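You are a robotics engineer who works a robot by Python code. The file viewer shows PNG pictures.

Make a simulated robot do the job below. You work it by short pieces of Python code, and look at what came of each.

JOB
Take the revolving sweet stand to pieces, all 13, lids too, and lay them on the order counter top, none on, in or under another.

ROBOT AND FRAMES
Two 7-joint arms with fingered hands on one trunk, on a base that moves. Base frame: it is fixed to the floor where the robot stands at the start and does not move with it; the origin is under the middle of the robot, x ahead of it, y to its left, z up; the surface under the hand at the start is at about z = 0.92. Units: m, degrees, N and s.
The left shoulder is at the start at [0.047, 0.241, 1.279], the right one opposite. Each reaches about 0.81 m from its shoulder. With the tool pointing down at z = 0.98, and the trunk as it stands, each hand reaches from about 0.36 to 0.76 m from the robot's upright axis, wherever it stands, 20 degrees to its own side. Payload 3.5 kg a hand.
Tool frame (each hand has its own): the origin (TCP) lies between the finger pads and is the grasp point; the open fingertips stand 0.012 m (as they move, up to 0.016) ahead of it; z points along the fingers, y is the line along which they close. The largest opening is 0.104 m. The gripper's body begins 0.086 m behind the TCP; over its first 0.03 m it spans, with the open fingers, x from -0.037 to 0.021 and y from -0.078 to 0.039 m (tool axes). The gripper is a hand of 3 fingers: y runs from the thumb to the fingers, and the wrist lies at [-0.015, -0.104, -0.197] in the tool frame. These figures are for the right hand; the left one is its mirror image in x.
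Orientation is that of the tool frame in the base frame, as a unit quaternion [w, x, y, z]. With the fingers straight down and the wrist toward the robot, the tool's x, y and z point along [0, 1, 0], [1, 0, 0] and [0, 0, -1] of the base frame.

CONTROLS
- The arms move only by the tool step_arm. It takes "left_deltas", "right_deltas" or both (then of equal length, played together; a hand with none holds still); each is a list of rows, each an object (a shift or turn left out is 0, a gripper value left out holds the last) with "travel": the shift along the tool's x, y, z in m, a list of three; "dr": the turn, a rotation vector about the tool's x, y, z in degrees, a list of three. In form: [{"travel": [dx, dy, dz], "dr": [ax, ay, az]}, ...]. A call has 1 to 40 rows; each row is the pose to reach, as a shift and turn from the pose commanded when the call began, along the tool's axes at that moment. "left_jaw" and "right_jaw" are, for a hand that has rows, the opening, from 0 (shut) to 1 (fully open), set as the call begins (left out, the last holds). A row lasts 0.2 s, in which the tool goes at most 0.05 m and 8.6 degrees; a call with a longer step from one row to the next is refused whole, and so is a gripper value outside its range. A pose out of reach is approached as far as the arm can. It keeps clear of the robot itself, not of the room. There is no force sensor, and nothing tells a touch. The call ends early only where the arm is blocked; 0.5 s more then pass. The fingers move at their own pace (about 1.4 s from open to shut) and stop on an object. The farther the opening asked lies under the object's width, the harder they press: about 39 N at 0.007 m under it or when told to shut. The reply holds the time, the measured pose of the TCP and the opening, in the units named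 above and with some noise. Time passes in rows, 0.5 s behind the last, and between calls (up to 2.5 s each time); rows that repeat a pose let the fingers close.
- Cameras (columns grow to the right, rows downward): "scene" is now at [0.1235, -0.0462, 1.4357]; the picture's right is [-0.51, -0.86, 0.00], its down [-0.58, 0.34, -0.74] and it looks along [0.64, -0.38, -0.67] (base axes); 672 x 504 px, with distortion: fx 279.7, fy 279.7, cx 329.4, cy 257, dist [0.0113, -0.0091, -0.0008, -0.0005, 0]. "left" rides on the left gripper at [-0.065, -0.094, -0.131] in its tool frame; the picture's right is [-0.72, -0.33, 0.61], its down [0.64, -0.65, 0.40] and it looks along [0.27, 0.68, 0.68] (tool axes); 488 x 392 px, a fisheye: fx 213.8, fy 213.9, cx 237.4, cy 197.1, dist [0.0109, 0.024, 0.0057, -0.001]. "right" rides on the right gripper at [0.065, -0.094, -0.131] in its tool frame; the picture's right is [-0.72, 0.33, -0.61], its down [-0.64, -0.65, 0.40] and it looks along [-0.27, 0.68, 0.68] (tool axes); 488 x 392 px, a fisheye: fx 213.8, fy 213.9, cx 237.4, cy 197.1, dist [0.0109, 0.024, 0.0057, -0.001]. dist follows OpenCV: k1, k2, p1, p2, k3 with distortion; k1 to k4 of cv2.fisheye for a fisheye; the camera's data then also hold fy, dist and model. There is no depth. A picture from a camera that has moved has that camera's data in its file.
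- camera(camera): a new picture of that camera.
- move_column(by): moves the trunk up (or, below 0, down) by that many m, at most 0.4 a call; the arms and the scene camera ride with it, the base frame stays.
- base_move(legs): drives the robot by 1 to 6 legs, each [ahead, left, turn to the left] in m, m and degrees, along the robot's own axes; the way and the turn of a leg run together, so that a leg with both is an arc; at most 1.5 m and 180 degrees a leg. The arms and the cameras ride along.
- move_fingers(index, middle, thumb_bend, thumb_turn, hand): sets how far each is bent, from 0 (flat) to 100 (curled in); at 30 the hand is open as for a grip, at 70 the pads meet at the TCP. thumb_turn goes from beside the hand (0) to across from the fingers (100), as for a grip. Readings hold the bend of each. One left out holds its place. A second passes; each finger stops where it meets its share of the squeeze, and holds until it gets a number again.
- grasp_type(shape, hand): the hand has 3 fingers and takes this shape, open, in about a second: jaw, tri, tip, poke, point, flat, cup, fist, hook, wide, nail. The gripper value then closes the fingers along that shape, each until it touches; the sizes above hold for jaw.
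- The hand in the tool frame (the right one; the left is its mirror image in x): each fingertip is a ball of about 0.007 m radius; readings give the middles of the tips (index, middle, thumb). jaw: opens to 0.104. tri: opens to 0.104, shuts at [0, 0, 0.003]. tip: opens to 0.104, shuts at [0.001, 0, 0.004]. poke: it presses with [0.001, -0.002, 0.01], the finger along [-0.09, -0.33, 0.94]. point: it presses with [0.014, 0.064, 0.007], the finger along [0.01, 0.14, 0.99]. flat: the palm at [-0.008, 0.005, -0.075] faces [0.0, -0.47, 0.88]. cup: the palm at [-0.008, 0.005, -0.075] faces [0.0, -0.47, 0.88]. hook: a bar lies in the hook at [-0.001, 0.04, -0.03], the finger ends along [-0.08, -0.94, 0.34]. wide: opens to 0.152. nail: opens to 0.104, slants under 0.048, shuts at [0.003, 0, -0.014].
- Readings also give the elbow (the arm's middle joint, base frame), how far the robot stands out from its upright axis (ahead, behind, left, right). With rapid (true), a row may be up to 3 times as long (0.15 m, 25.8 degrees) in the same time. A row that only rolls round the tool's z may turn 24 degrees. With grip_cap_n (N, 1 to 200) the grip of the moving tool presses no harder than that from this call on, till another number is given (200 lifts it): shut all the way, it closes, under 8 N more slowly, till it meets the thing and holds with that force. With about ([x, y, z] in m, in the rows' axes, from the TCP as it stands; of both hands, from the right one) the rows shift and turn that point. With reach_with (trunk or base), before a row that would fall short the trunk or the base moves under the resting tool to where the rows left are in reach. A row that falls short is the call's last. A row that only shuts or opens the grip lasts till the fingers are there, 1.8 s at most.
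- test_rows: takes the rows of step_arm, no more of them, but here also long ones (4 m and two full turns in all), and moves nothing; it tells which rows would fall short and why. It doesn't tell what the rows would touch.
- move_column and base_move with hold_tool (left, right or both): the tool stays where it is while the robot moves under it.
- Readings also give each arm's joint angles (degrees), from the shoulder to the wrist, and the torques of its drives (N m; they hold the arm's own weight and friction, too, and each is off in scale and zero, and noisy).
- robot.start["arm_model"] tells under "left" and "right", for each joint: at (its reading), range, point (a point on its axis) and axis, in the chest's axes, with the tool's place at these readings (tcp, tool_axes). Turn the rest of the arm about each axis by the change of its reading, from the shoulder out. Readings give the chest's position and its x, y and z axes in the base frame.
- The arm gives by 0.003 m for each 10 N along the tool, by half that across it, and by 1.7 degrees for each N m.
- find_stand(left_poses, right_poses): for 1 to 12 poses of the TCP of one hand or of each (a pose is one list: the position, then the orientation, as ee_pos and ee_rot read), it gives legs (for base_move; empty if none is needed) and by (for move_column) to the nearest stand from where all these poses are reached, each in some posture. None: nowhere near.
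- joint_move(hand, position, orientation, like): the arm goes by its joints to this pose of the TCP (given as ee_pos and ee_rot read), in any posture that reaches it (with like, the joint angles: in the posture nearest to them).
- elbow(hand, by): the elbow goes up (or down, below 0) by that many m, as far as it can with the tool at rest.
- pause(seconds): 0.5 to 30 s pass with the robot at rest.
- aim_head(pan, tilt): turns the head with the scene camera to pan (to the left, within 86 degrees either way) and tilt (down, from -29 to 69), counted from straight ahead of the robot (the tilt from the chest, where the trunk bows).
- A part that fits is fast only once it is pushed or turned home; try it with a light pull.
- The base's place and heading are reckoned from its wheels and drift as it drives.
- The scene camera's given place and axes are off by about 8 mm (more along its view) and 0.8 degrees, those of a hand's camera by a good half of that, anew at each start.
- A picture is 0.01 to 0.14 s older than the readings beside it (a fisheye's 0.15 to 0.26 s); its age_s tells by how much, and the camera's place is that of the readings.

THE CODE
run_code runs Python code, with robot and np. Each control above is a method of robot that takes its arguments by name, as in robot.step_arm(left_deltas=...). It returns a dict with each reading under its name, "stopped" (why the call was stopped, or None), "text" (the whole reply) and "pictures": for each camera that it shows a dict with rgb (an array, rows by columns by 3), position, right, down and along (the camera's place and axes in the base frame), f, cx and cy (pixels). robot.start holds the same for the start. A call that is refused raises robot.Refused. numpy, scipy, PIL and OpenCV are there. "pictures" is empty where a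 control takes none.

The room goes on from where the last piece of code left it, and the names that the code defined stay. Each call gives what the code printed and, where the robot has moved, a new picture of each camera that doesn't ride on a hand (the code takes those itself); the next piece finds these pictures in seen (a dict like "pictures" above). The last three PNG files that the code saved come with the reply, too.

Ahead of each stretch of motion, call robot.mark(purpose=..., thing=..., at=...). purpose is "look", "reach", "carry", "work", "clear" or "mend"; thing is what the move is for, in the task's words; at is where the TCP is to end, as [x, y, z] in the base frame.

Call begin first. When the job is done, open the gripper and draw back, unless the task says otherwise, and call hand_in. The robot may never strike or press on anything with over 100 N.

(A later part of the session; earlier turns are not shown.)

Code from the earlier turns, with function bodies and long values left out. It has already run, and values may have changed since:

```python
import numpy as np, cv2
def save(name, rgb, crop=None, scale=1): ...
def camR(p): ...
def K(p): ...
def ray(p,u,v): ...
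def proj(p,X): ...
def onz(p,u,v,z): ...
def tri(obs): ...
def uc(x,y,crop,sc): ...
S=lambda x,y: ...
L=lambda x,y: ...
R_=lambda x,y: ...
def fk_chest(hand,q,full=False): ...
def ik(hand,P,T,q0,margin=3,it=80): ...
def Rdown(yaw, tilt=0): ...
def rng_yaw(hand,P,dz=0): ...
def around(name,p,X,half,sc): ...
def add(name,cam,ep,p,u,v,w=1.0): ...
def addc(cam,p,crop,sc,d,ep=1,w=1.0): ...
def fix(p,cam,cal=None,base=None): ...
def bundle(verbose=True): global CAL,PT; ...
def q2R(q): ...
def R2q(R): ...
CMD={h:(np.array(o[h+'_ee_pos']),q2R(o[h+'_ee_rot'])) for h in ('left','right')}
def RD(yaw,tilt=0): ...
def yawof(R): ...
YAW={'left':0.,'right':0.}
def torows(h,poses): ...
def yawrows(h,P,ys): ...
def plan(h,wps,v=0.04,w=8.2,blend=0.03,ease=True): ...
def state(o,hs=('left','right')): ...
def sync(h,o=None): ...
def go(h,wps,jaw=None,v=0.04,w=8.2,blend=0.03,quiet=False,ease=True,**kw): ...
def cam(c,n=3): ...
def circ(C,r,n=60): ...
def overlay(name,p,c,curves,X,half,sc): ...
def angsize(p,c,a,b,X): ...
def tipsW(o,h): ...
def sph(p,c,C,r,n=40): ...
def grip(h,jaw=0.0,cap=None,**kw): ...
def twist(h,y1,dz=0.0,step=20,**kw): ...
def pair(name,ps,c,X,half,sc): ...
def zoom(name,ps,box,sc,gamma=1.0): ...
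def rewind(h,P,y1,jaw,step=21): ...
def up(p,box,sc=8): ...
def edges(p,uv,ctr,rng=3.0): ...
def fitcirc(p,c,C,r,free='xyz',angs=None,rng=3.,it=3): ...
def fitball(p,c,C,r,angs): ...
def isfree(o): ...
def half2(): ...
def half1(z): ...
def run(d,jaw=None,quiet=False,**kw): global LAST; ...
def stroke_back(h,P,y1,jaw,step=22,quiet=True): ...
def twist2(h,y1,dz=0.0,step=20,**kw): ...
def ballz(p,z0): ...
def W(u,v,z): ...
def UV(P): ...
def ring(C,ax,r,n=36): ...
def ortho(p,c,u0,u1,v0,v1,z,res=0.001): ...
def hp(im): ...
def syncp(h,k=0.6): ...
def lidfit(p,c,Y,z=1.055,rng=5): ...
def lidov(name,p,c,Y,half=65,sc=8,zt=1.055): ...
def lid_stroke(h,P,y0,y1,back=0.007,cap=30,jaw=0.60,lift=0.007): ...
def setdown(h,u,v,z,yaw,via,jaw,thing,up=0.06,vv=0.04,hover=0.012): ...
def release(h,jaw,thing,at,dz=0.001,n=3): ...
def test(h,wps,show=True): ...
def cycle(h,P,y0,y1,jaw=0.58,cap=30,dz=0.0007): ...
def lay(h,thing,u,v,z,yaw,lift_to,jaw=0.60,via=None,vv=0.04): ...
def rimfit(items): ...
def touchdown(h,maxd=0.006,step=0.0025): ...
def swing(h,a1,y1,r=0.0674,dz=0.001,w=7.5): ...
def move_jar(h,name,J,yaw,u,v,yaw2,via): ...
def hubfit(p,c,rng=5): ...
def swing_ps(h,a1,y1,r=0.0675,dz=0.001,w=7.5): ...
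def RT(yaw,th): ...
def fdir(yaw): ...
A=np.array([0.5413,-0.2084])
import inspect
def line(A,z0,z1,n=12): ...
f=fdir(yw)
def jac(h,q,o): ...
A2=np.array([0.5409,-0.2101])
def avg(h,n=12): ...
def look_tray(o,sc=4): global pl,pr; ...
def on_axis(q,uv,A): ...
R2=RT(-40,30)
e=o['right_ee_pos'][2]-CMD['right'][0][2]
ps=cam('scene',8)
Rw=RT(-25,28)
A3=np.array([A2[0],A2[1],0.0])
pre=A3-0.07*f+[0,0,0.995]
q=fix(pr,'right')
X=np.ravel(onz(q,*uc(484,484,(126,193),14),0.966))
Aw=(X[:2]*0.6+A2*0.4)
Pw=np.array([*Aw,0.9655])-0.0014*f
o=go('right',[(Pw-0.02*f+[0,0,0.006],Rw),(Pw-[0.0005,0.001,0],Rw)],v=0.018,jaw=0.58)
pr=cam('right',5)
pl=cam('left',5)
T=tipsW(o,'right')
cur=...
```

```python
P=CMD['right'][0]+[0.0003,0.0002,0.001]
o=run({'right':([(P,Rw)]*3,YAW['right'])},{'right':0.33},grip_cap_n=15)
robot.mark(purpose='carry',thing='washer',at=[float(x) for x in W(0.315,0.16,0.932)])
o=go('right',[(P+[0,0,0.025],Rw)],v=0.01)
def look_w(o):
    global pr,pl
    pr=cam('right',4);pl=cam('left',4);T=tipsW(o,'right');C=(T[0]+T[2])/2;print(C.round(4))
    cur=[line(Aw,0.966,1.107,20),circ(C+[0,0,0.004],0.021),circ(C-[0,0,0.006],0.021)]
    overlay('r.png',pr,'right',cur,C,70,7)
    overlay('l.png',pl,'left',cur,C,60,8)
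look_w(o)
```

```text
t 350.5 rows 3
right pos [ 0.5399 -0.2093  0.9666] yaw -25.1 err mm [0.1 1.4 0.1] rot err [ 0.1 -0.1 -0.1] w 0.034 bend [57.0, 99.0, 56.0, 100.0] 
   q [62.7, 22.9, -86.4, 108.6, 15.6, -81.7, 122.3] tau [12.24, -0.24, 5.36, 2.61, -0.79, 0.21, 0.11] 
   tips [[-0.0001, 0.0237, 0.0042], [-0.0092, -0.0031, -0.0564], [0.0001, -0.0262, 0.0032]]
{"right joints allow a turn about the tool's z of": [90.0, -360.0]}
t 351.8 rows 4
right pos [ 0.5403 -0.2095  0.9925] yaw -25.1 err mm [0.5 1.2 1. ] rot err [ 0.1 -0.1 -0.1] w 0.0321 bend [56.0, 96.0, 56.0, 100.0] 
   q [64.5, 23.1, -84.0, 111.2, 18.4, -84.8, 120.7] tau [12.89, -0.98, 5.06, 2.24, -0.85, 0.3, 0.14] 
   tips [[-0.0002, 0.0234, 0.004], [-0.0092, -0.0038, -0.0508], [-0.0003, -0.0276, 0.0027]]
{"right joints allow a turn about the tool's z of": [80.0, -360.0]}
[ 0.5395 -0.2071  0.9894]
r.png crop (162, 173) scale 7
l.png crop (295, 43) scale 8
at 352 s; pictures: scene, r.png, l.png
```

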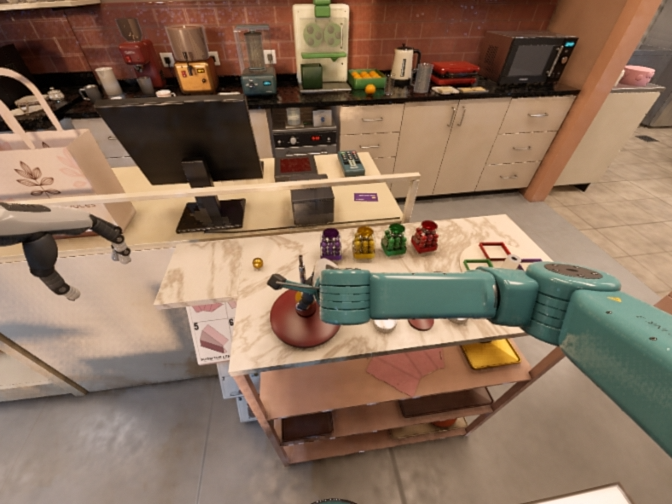

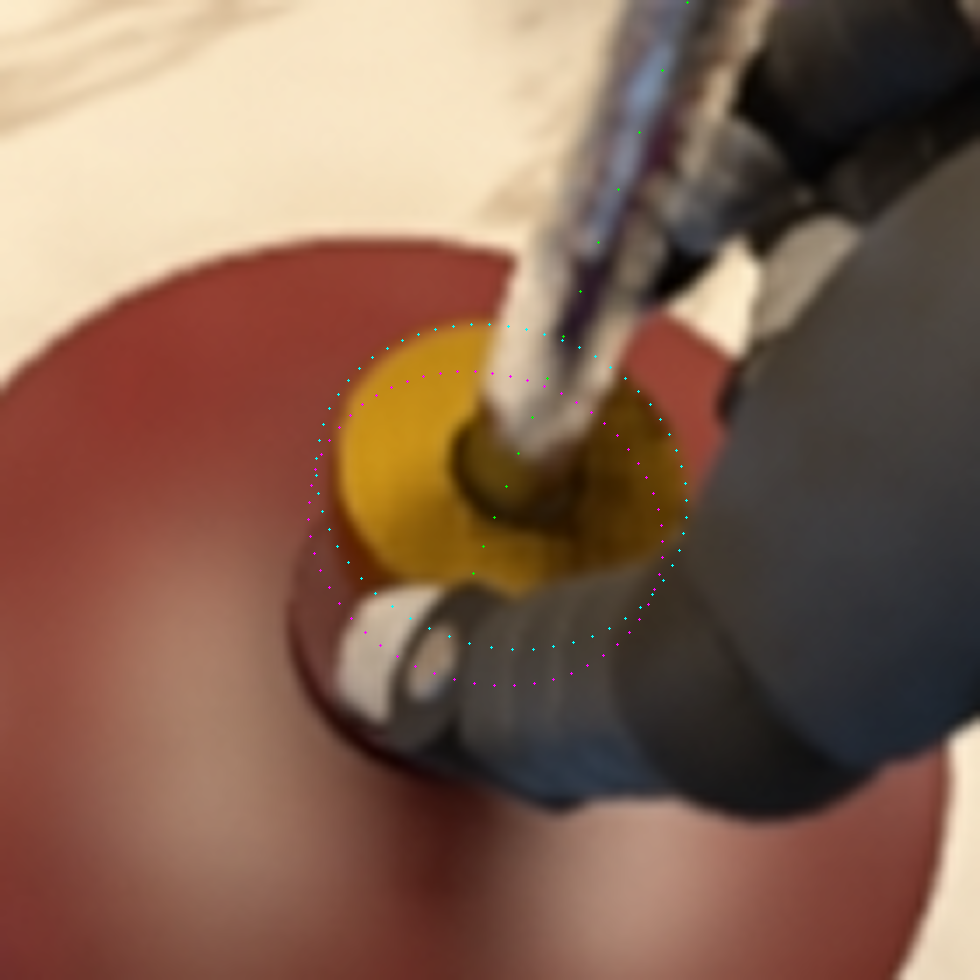

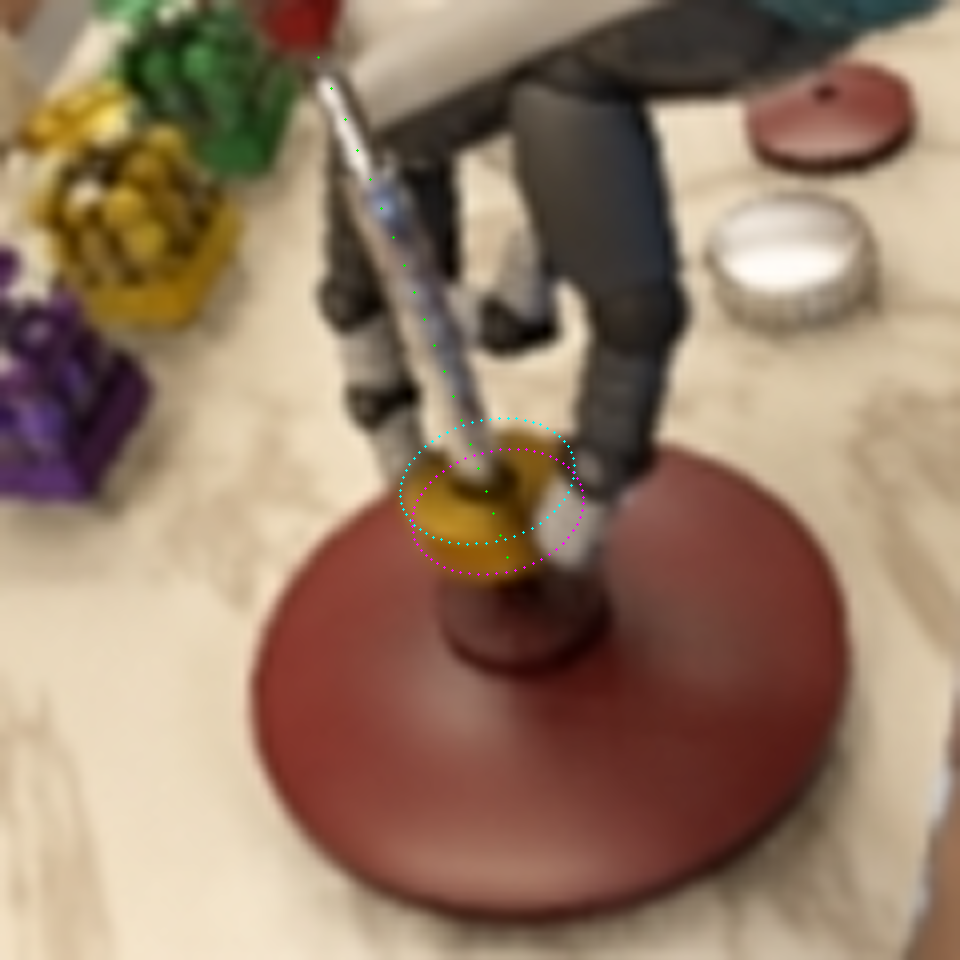

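```python
o=go('right',[(np.array([P[0],P[1],1.13]),Rw)],v=0.018)
look_w(o)
```

```text
t 354.1 rows 9
right pos [ 0.5394 -0.2089  1.131 ] yaw -25.1 err mm [-0.4  1.8  1. ] rot err [ 0.1 -0.1 -0.1] w 0.033 bend [56.0, 93.0, 57.0, 100.0] 
   q [77.8, 21.3, -72.0, 117.5, 36.0, -99.0, 116.1] tau [12.21, -0.43, 4.97, 1.03, -0.62, 0.26, 0.16] 
   tips [[-0.0002, 0.0234, 0.004], [-0.0086, -0.0043, -0.0468], [0.0004, -0.0252, 0.0033]]
{"right joints allow a turn about the tool's z of": [70.0, -80.0]}
[ 0.5398 -0.2069  1.1278]
r.png crop (162, 172) scale 7
l.png crop (269, 0) scale 8
at 354 s; pictures: scene, r.png, l.png
```

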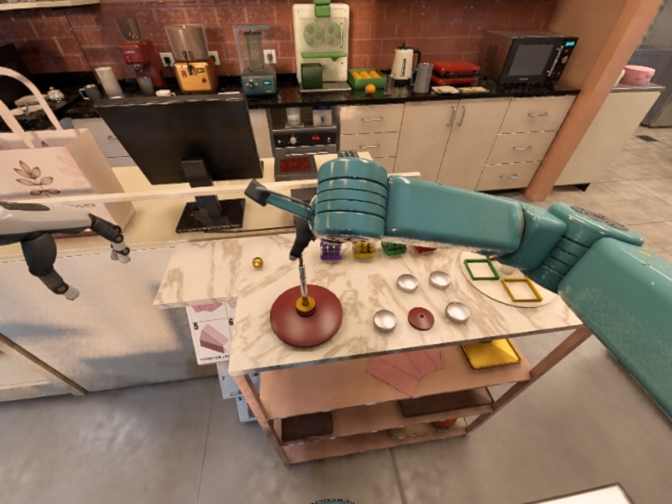

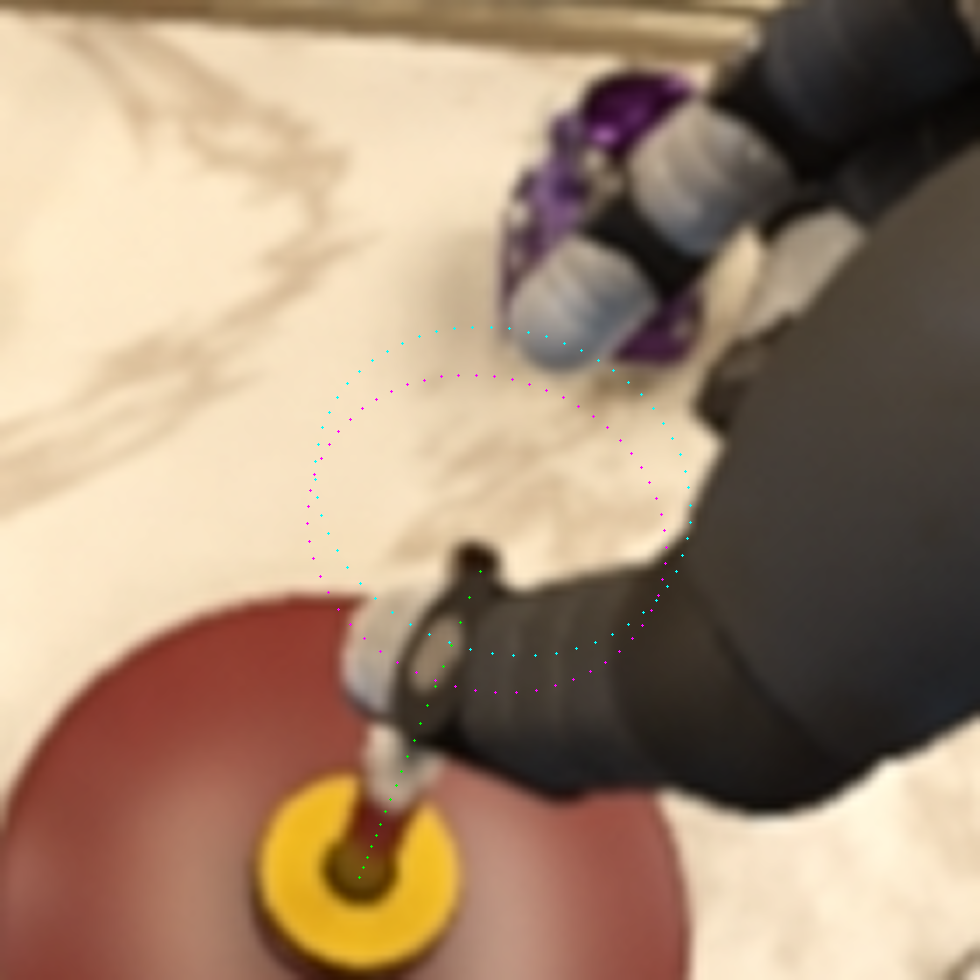

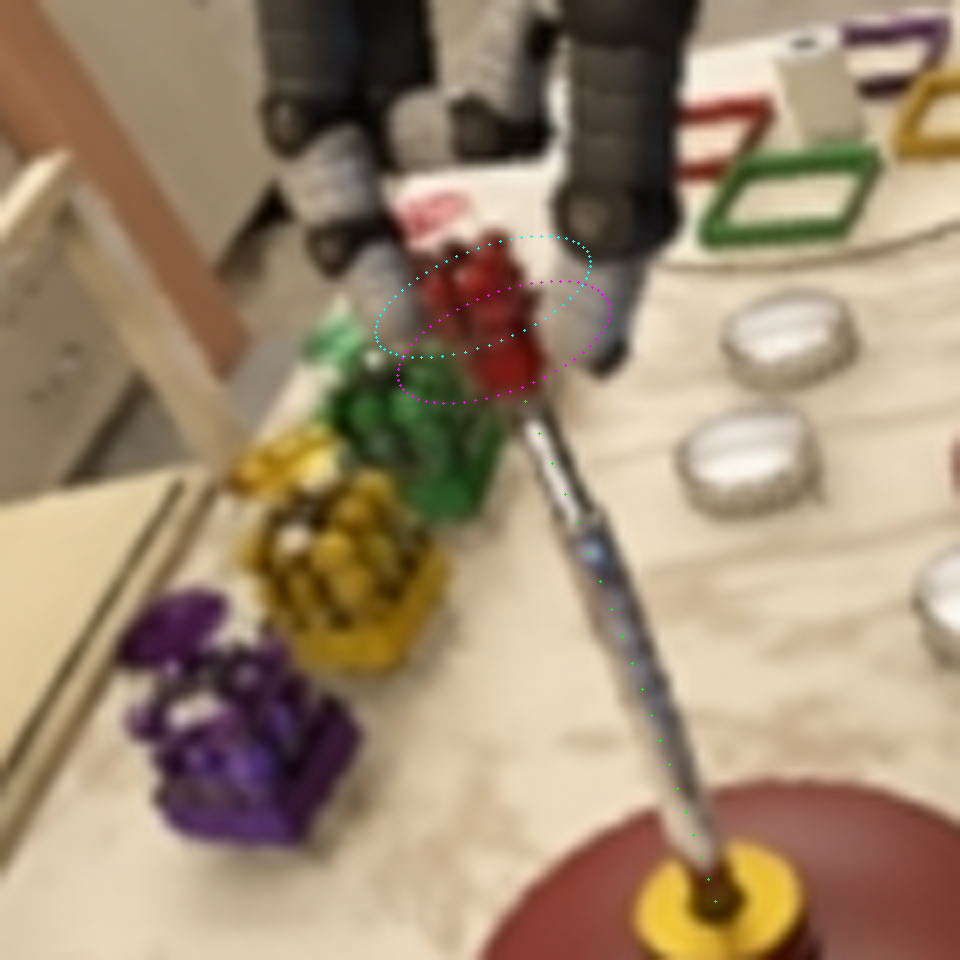

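```python
robot.mark(purpose='mend',thing='washer',at=[float(P[0]),float(P[1]),0.9655])
P=np.array([0.5393,-0.2112,0.9652])
o=go('right',[(P,Rw)],v=0.035,jaw=0.52)
pr=cam('right',5);pl=cam('left',5)
T=tipsW(o,'right');print(T.round(4))
cur=[line(Aw,0.966,1.107,20),circ(np.array([*Aw,0.966]),0.02),circ(np.array([*Aw,0.956]),0.02),sph(pr,'right',T[0],0.007),sph(pr,'right',T[2],0.007)]
overlay('r.png',pr,'right',cur,np.array([*Aw,0.964]),60,8)
cur[3:]=[sph(pl,'left',T[0],0.007),sph(pl,'left',T[2],0.007)]
overlay('l.png',pl,'left',cur,np.array([*Aw,0.98]),42,12)
```

```text
t 355.8 rows 6
right pos [ 0.5419 -0.2124  0.9658] yaw -25.0 err mm [ 2.6 -1.2  0.6] rot err [0.1 0.  0. ] w 0.0522 bend [49.0, 93.0, 50.0, 100.0] 
   q [62.4, 23.1, -85.9, 108.5, 15.6, -81.6, 121.7] tau [11.54, 0.18, 4.92, 2.62, -0.74, 0.19, 0.11] 
   tips [[0.0001, 0.0341, 0.0036], [-0.0086, -0.0043, -0.0468], [0.0005, -0.0349, 0.0029]]
{"right joints allow a turn about the tool's z of": [90.0, -360.0]}
[[ 0.57   -0.2317  0.9626]
 [ 0.5205 -0.2333  1.0031]
 [ 0.5153 -0.1897  0.9635]]
r.png crop (171, 182) scale 8
l.png crop (314, 65) scale 12
at 356 s; pictures: scene, r.png, l.png
```

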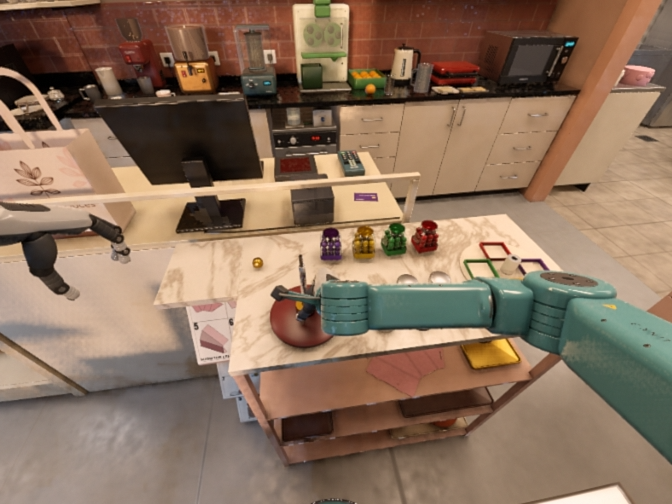

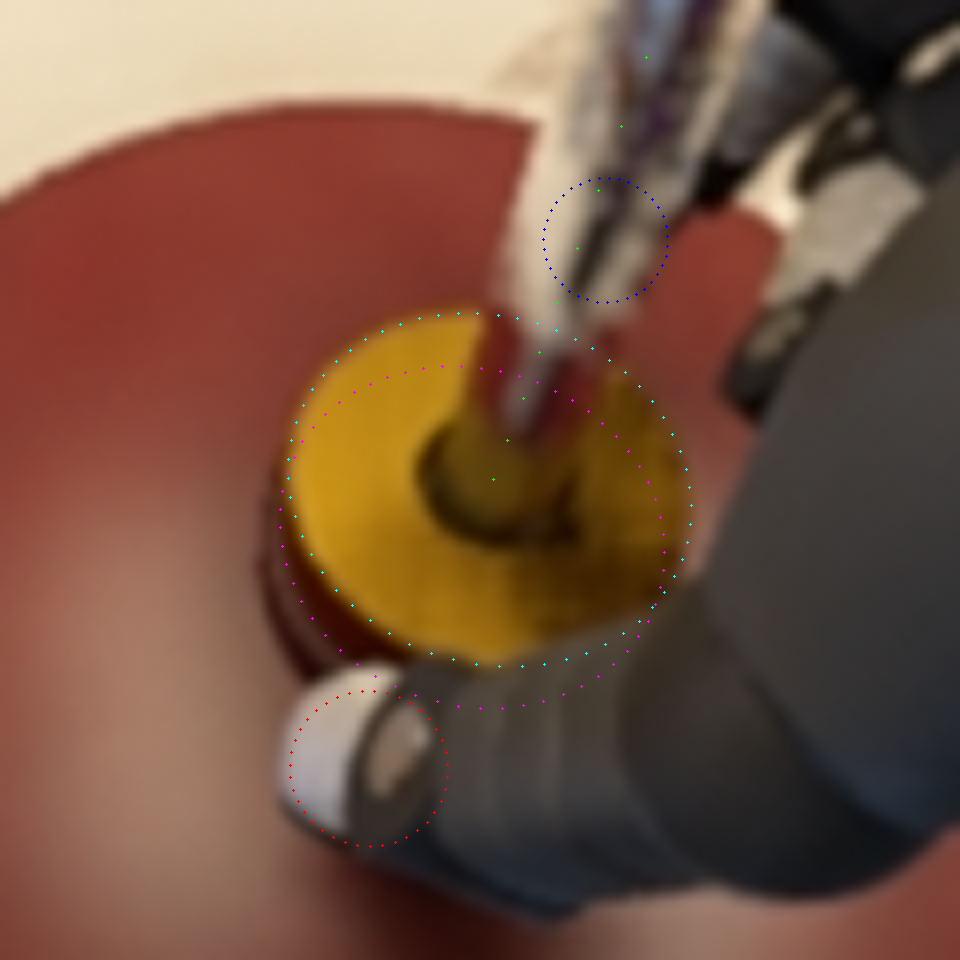

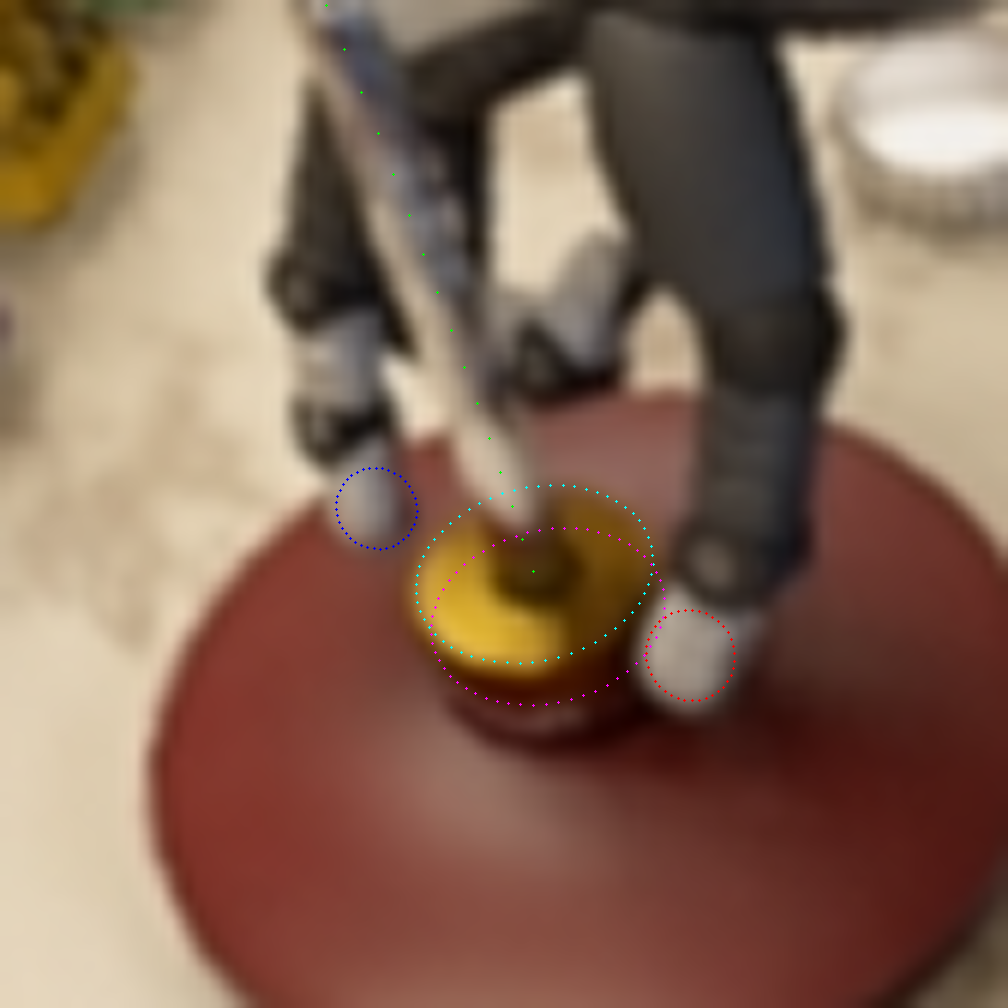

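```python
P=np.array([0.5397,-0.2115,0.9645])
o=run({'right':([(P,Rw)]*4,YAW['right'])},{'right':0.18},grip_cap_n=20)
robot.mark(purpose='carry',thing='washer',at=[float(x) for x in W(0.315,0.16,0.932)])
o=go('right',[(np.array([0.5403,-0.2117,1.03]),Rw)],v=0.012)
look_w(o)
```

```text
t 357.4 rows 4
right pos [ 0.5404 -0.211   0.9645] yaw -25.2 err mm [0.7 0.5 0. ] rot err [ 0.1 -0.1 -0.2] w 0.0329 bend [58.0, 99.0, 57.0, 100.0] 
   q [62.2, 23.1, -85.9, 108.6, 15.4, -81.5, 121.8] tau [12.8, 0.5, 5.46, 1.75, -1.17, -0.02, 0.16] 
   tips [[0.0011, 0.0218, 0.0039], [-0.0091, -0.0037, -0.0554], [0.0002, -0.0254, 0.0035]]
{"right joints allow a turn about the tool's z of": [90.0, -360.0]}
t 359.2 rows 7
right pos [ 0.5407 -0.2101  1.0293] yaw -25.0 err mm [ 0.4  1.6 -0.7] rot err [0.1 0.  0. ] w 0.0326 bend [58.0, 100.0, 57.0, 100.0] 
   q [68.0, 23.3, -81.0, 114.2, 23.2, -88.9, 119.3] tau [14.16, 0.04, 6.52, 1.18, -1.39, 0.08, 0.15] 
   tips [[0.0011, 0.0218, 0.0039], [-0.0094, -0.0015, -0.0587], [0.0002, -0.0254, 0.0035]]
{"right joints allow a turn about the tool's z of": [80.0, -360.0]}
[ 0.5407 -0.2072  1.0263]
r.png crop (160, 174) scale 7
l.png crop (289, 29) scale 8
at 359 s; pictures: scene, r.png, l.png
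```

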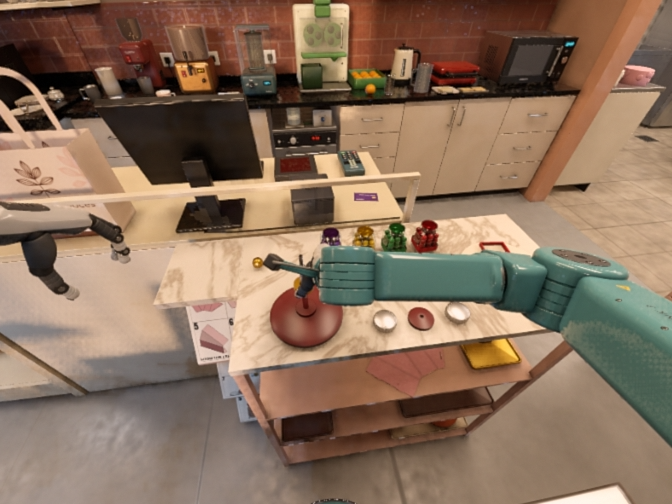

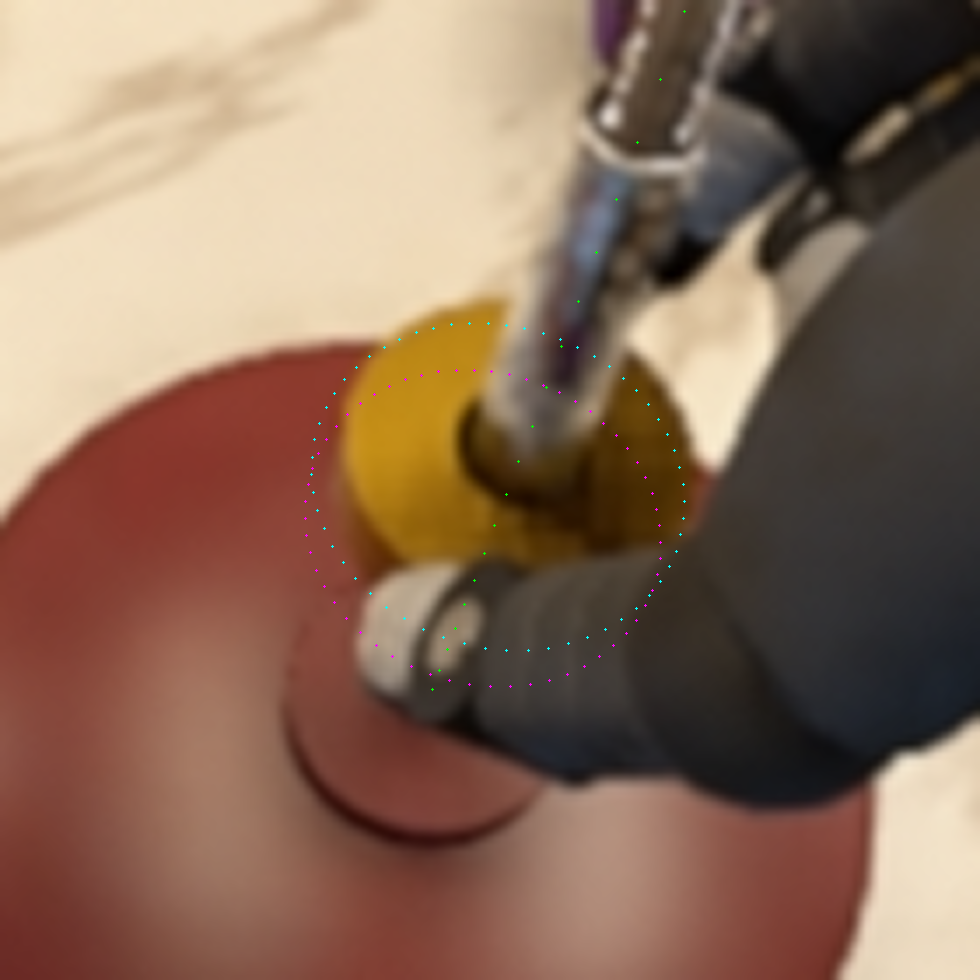

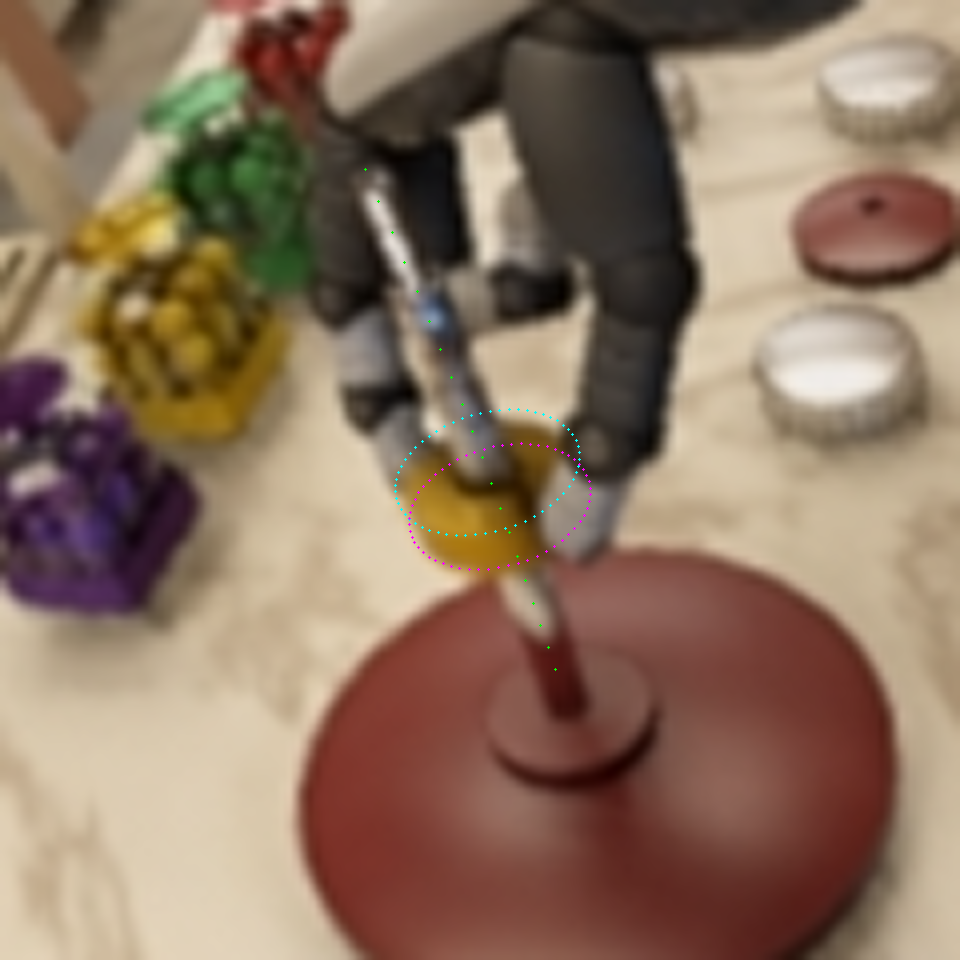

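```python
o=go('right',[(np.array([0.5405,-0.2115,1.128]),Rw)],v=0.012)
look_w(o)
```

```text
t 361.4 rows 10
right pos [ 0.5412 -0.2122  1.1279] yaw -25.0 err mm [ 0.7 -0.7 -0.1] rot err [0.1 0.  0. ] w 0.0327 bend [58.0, 100.0, 57.0, 100.0] 
   q [77.2, 21.5, -71.8, 117.3, 35.5, -98.6, 115.6] tau [13.57, -0.48, 5.67, 0.77, -0.7, 0.21, 0.07] 
   tips [[0.0011, 0.0218, 0.0039], [-0.0094, -0.0015, -0.0587], [0.0005, -0.025, 0.0031]]
{"right joints allow a turn about the tool's z of": [70.0, -80.0]}
[ 0.5414 -0.2094  1.1252]
r.png crop (163, 173) scale 7
l.png crop (269, 0) scale 8
at 361 s; pictures: scene, r.png, l.png
```

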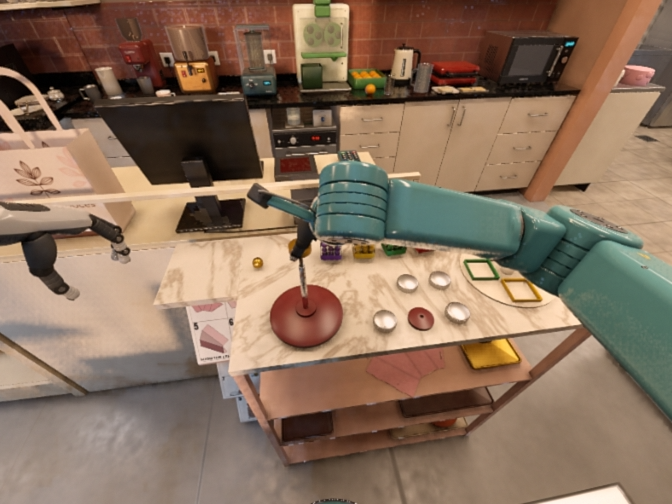

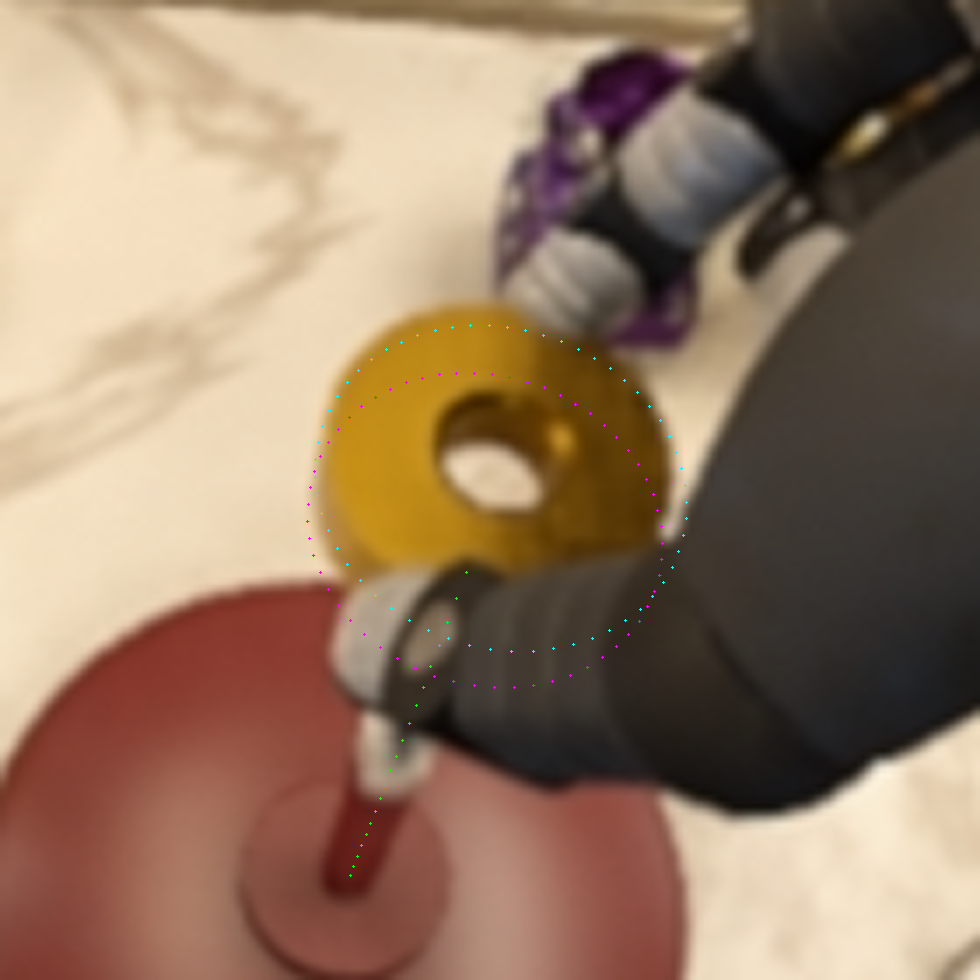

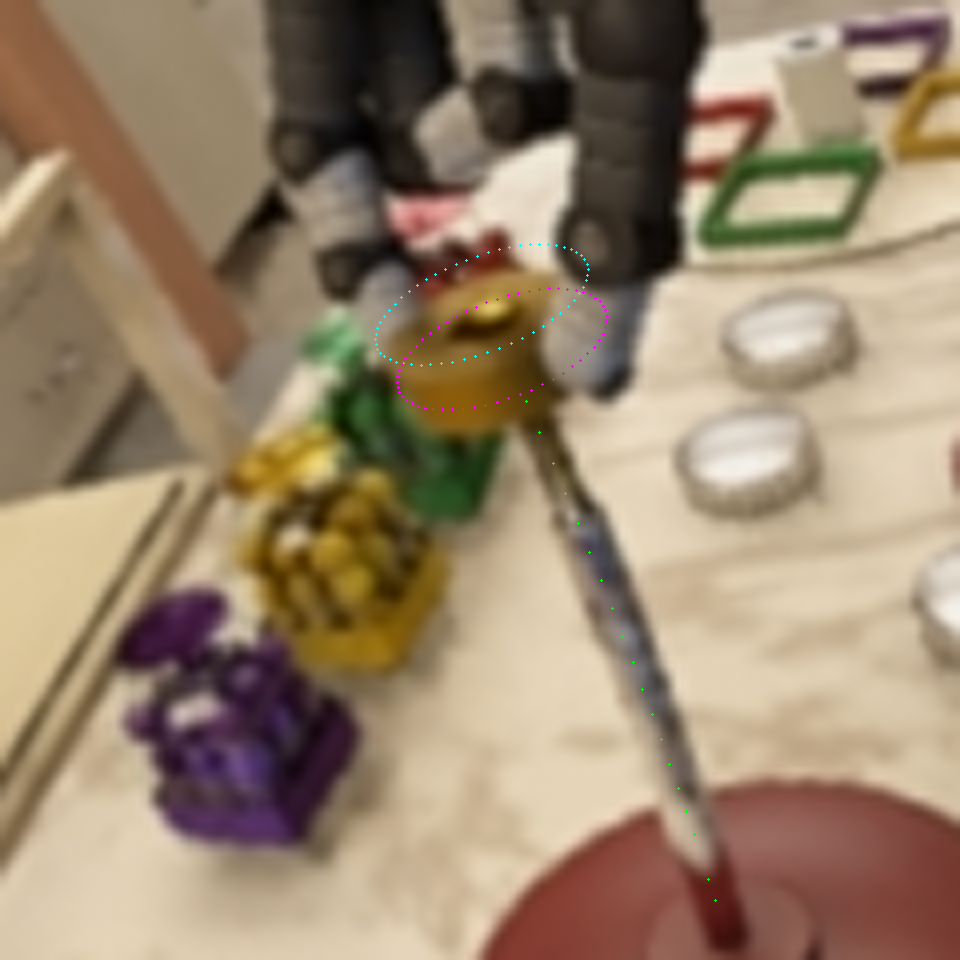

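```python
Rw2=RT(-20,28)
wps=[(W(0.19,0.11,1.137),Rw),(W(0.24,0.125,1.115),Rw),(W(0.308,0.158,1.0),Rw2),(W(0.31,0.16,0.945),Rw2)]
o=go('right',wps,v=0.03,blend=0.02)
o=go('right',[(W(0.31,0.16,0.9305),Rw2)],v=0.006)
if o['right_ee_pos'][2]-CMD['right'][0][2]<0.0012:
    o=go('right',[(W(0.31,0.16,0.9285),Rw2)],v=0.003,ease=False)
look_w(o)
```

```text
t 364.0 rows 11
right pos [ 0.5644 -0.3679  0.9453] yaw -19.8 err mm [0.6 0.7 0.3] rot err [-0.1 -0.   0.2] w 0.0324 bend [58.0, 100.0, 57.0, 100.0] 
   q [56.5, 44.9, -75.3, 103.5, 24.3, -54.8, 100.2] tau [11.66, 2.18, 5.77, 2.14, -0.56, 0.33, 0.18] 
   tips [[0.0011, 0.0218, 0.0039], [-0.0094, -0.0015, -0.0587], [0.0025, -0.0253, 0.0023]]
{"right joints allow a turn about the tool's z of": [150.0, -150.0]}
t 365.2 rows 4
right pos [ 0.5647 -0.3685  0.9314] yaw -19.9 err mm [0.9 0.1 0.9] rot err [-0.  -0.   0.1] w 0.0328 bend [58.0, 100.0, 57.0, 100.0] 
   q [56.0, 44.4, -76.8, 101.7, 22.7, -52.8, 101.5] tau [11.3, 3.39, 5.09, 1.94, -0.33, 0.14, 0.06] 
   tips [[0.0011, 0.0218, 0.0039], [-0.0094, -0.0015, -0.0587], [0.0025, -0.0245, 0.0032]]
{"right joints allow a turn about the tool's z of": [150.0, -140.0]}
t 365.6 rows 1
right pos [ 0.5647 -0.3685  0.9314] yaw -20.0 err mm [0.9 0.1 2.9] rot err [ 0.  -0.1  0. ] w 0.0328 bend [58.0, 100.0, 57.0, 100.0] 
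   q [55.9, 44.3, -76.8, 101.6, 22.6, -52.8, 101.6] tau [9.33, 2.32, 3.88, 0.92, -0.4, 0.03, 0.02] 
   tips [[0.0011, 0.0218, 0.0039], [-0.0094, -0.0015, -0.0587], [0.0025, -0.0245, 0.0032]]
{"right joints allow a turn about the tool's z of": [140.0, -140.0]}
[ 0.5653 -0.365   0.9291]
r.png crop (161, 169) scale 7
l.png crop (292, 19) scale 8
at 366 s; pictures: scene, r.png, l.png
```

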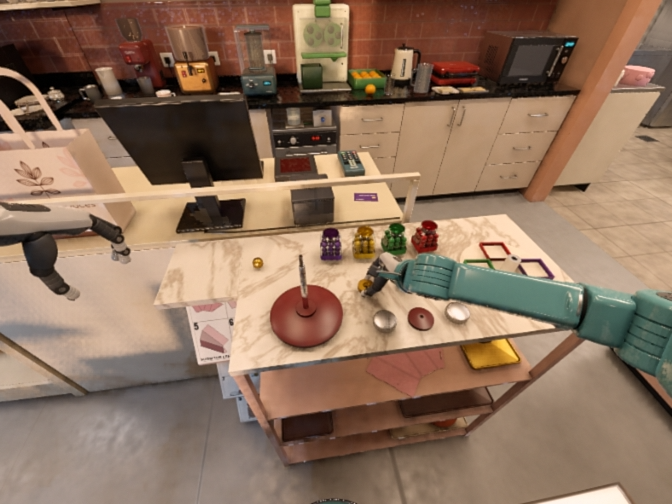

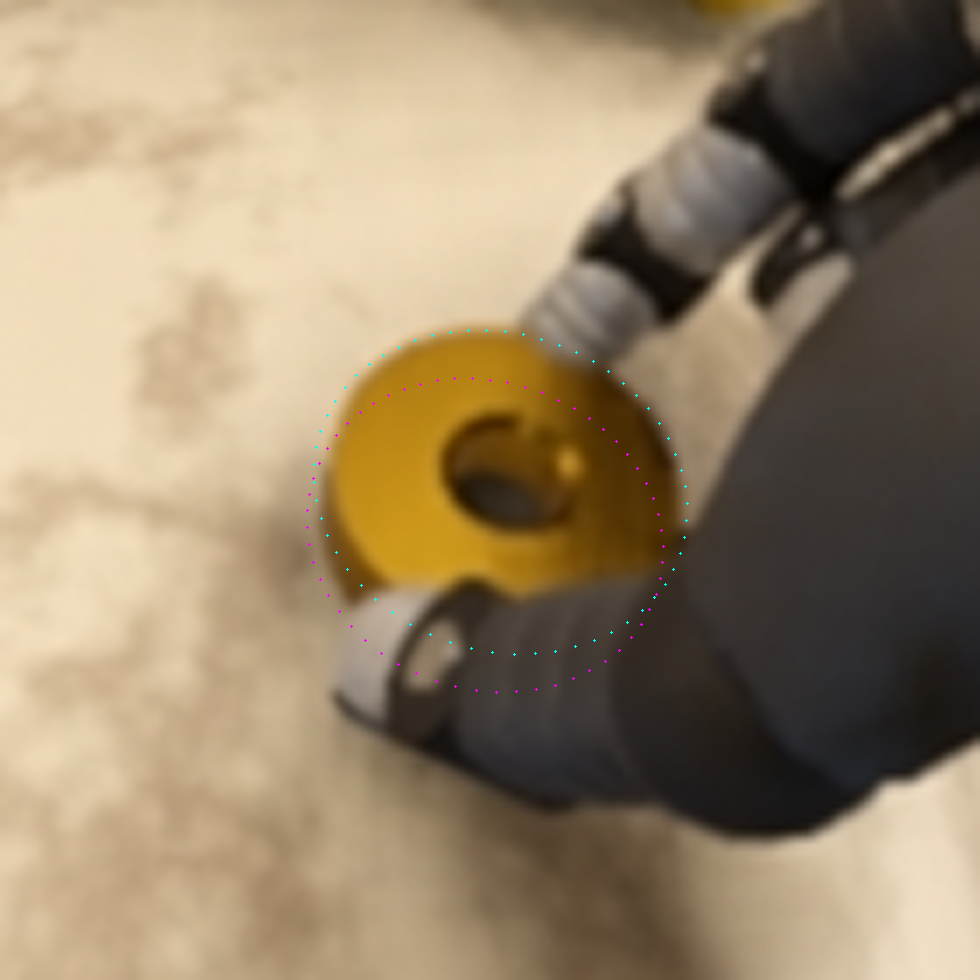

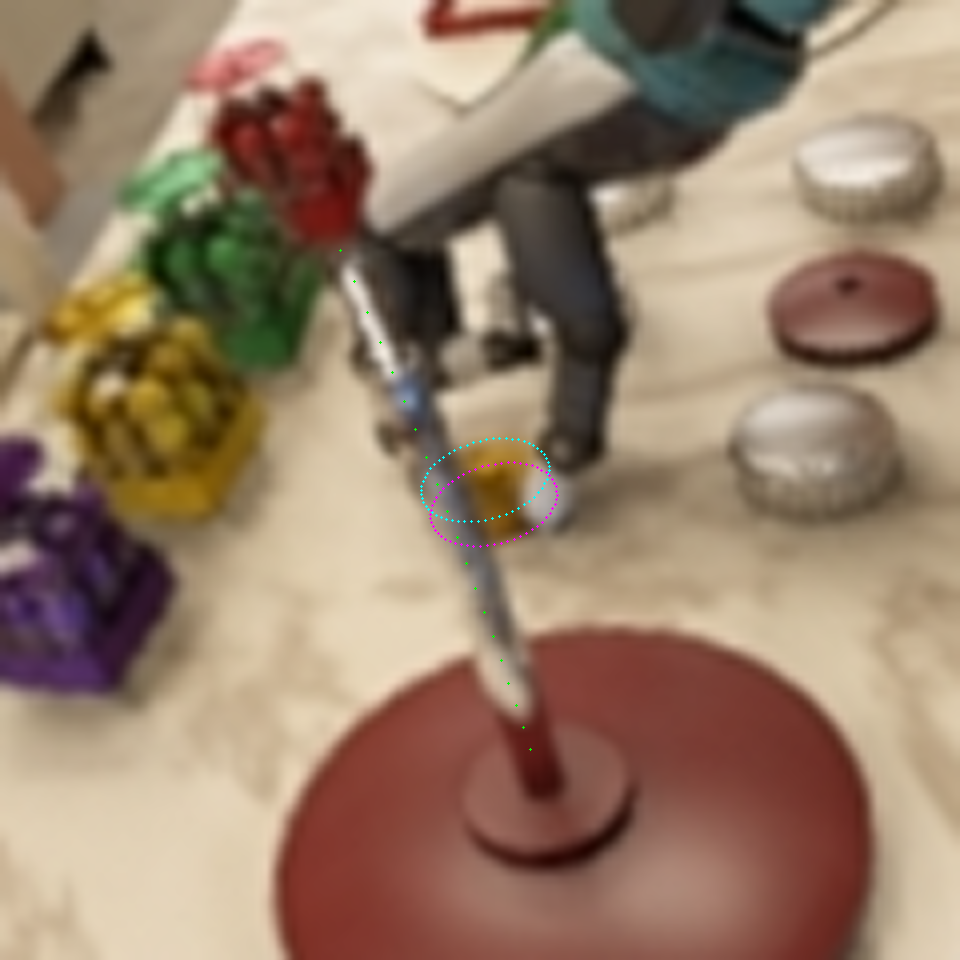

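```python
end=W(0.47,-0.04,1.14)
o=release('right',0.55,'washer',end,dz=0.003)
print(o['right_width'])
o=go('right',[(W(0.313,0.158,0.975),Rw2)],v=0.025,quiet=True)
pR=plan('right',[(W(0.34,0.13,1.04),Rw2),(end,RT(-25,20))],v=0.04)
o=run({'right':pR,'left':([CMD['left']],YAW['left'])},{'right':1.0,'left':1.0},grip_cap_n=200)
ps=cam('scene',6);pl=cam('left',4);pr=cam('right',4)
save('s.png',ps['rgb'],(210,190,630,390),3.4)
save('l.png',pl['rgb'],(230,0,450,200),5)
save('r.png',pr['rgb'],(0,0,488,392),2.4)
```

```text
0.0546
t 369.6 rows 9
right pos [ 0.4008 -0.4528  1.1078] yaw -23.2 err mm [ 66.9  28.7 -32.2] rot err [ 2.2 -1.3  1.8] w 0.0975 bend [31.0, 93.0, 33.0, 97.0] 
   q [67.5, 84.0, -64.2, 143.9, 51.7, -69.1, 96.5] tau [6.33, 3.5, 4.34, -0.29, -0.44, 0.28, 0.12] 
   tips [[-0.0002, 0.0574, 0.0025], [-0.0101, -0.0042, -0.047], [0.0002, -0.0591, 0.0028]]
left pos [0.5729 0.0921 1.1414] yaw -30.2 err mm [-0.4  1.9  1.4] rot err [-0.1  0.2 -0.2] w 0.0972 bend [32.0, 30.0, 34.0, 97.0] 
   q [79.1, 74.8, -63.5, 118.1, 84.3, -66.5, 13.4] tau [10.92, 1.13, 4.29, -0.09, -0.1, 0.84, 0.09] 
   tips [[-0.006, 0.0555, 0.0037], [0.0107, 0.0577, 0.0033], [0.0, -0.06, 0.0009]]
{'right hand out of reach, approached as far as the arm can': 'row 7 (row 7: joint 4 at its end (1 is at the shoulder); short by 0.02 m and 1.0 degrees)', "left joints allow a turn about the tool's z of": [180.0, -170.0], "right joints allow a turn about the tool's z of": [80.0, -40.0]}
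at 371 s; pictures: scene, s.png, l.png, r.png
```

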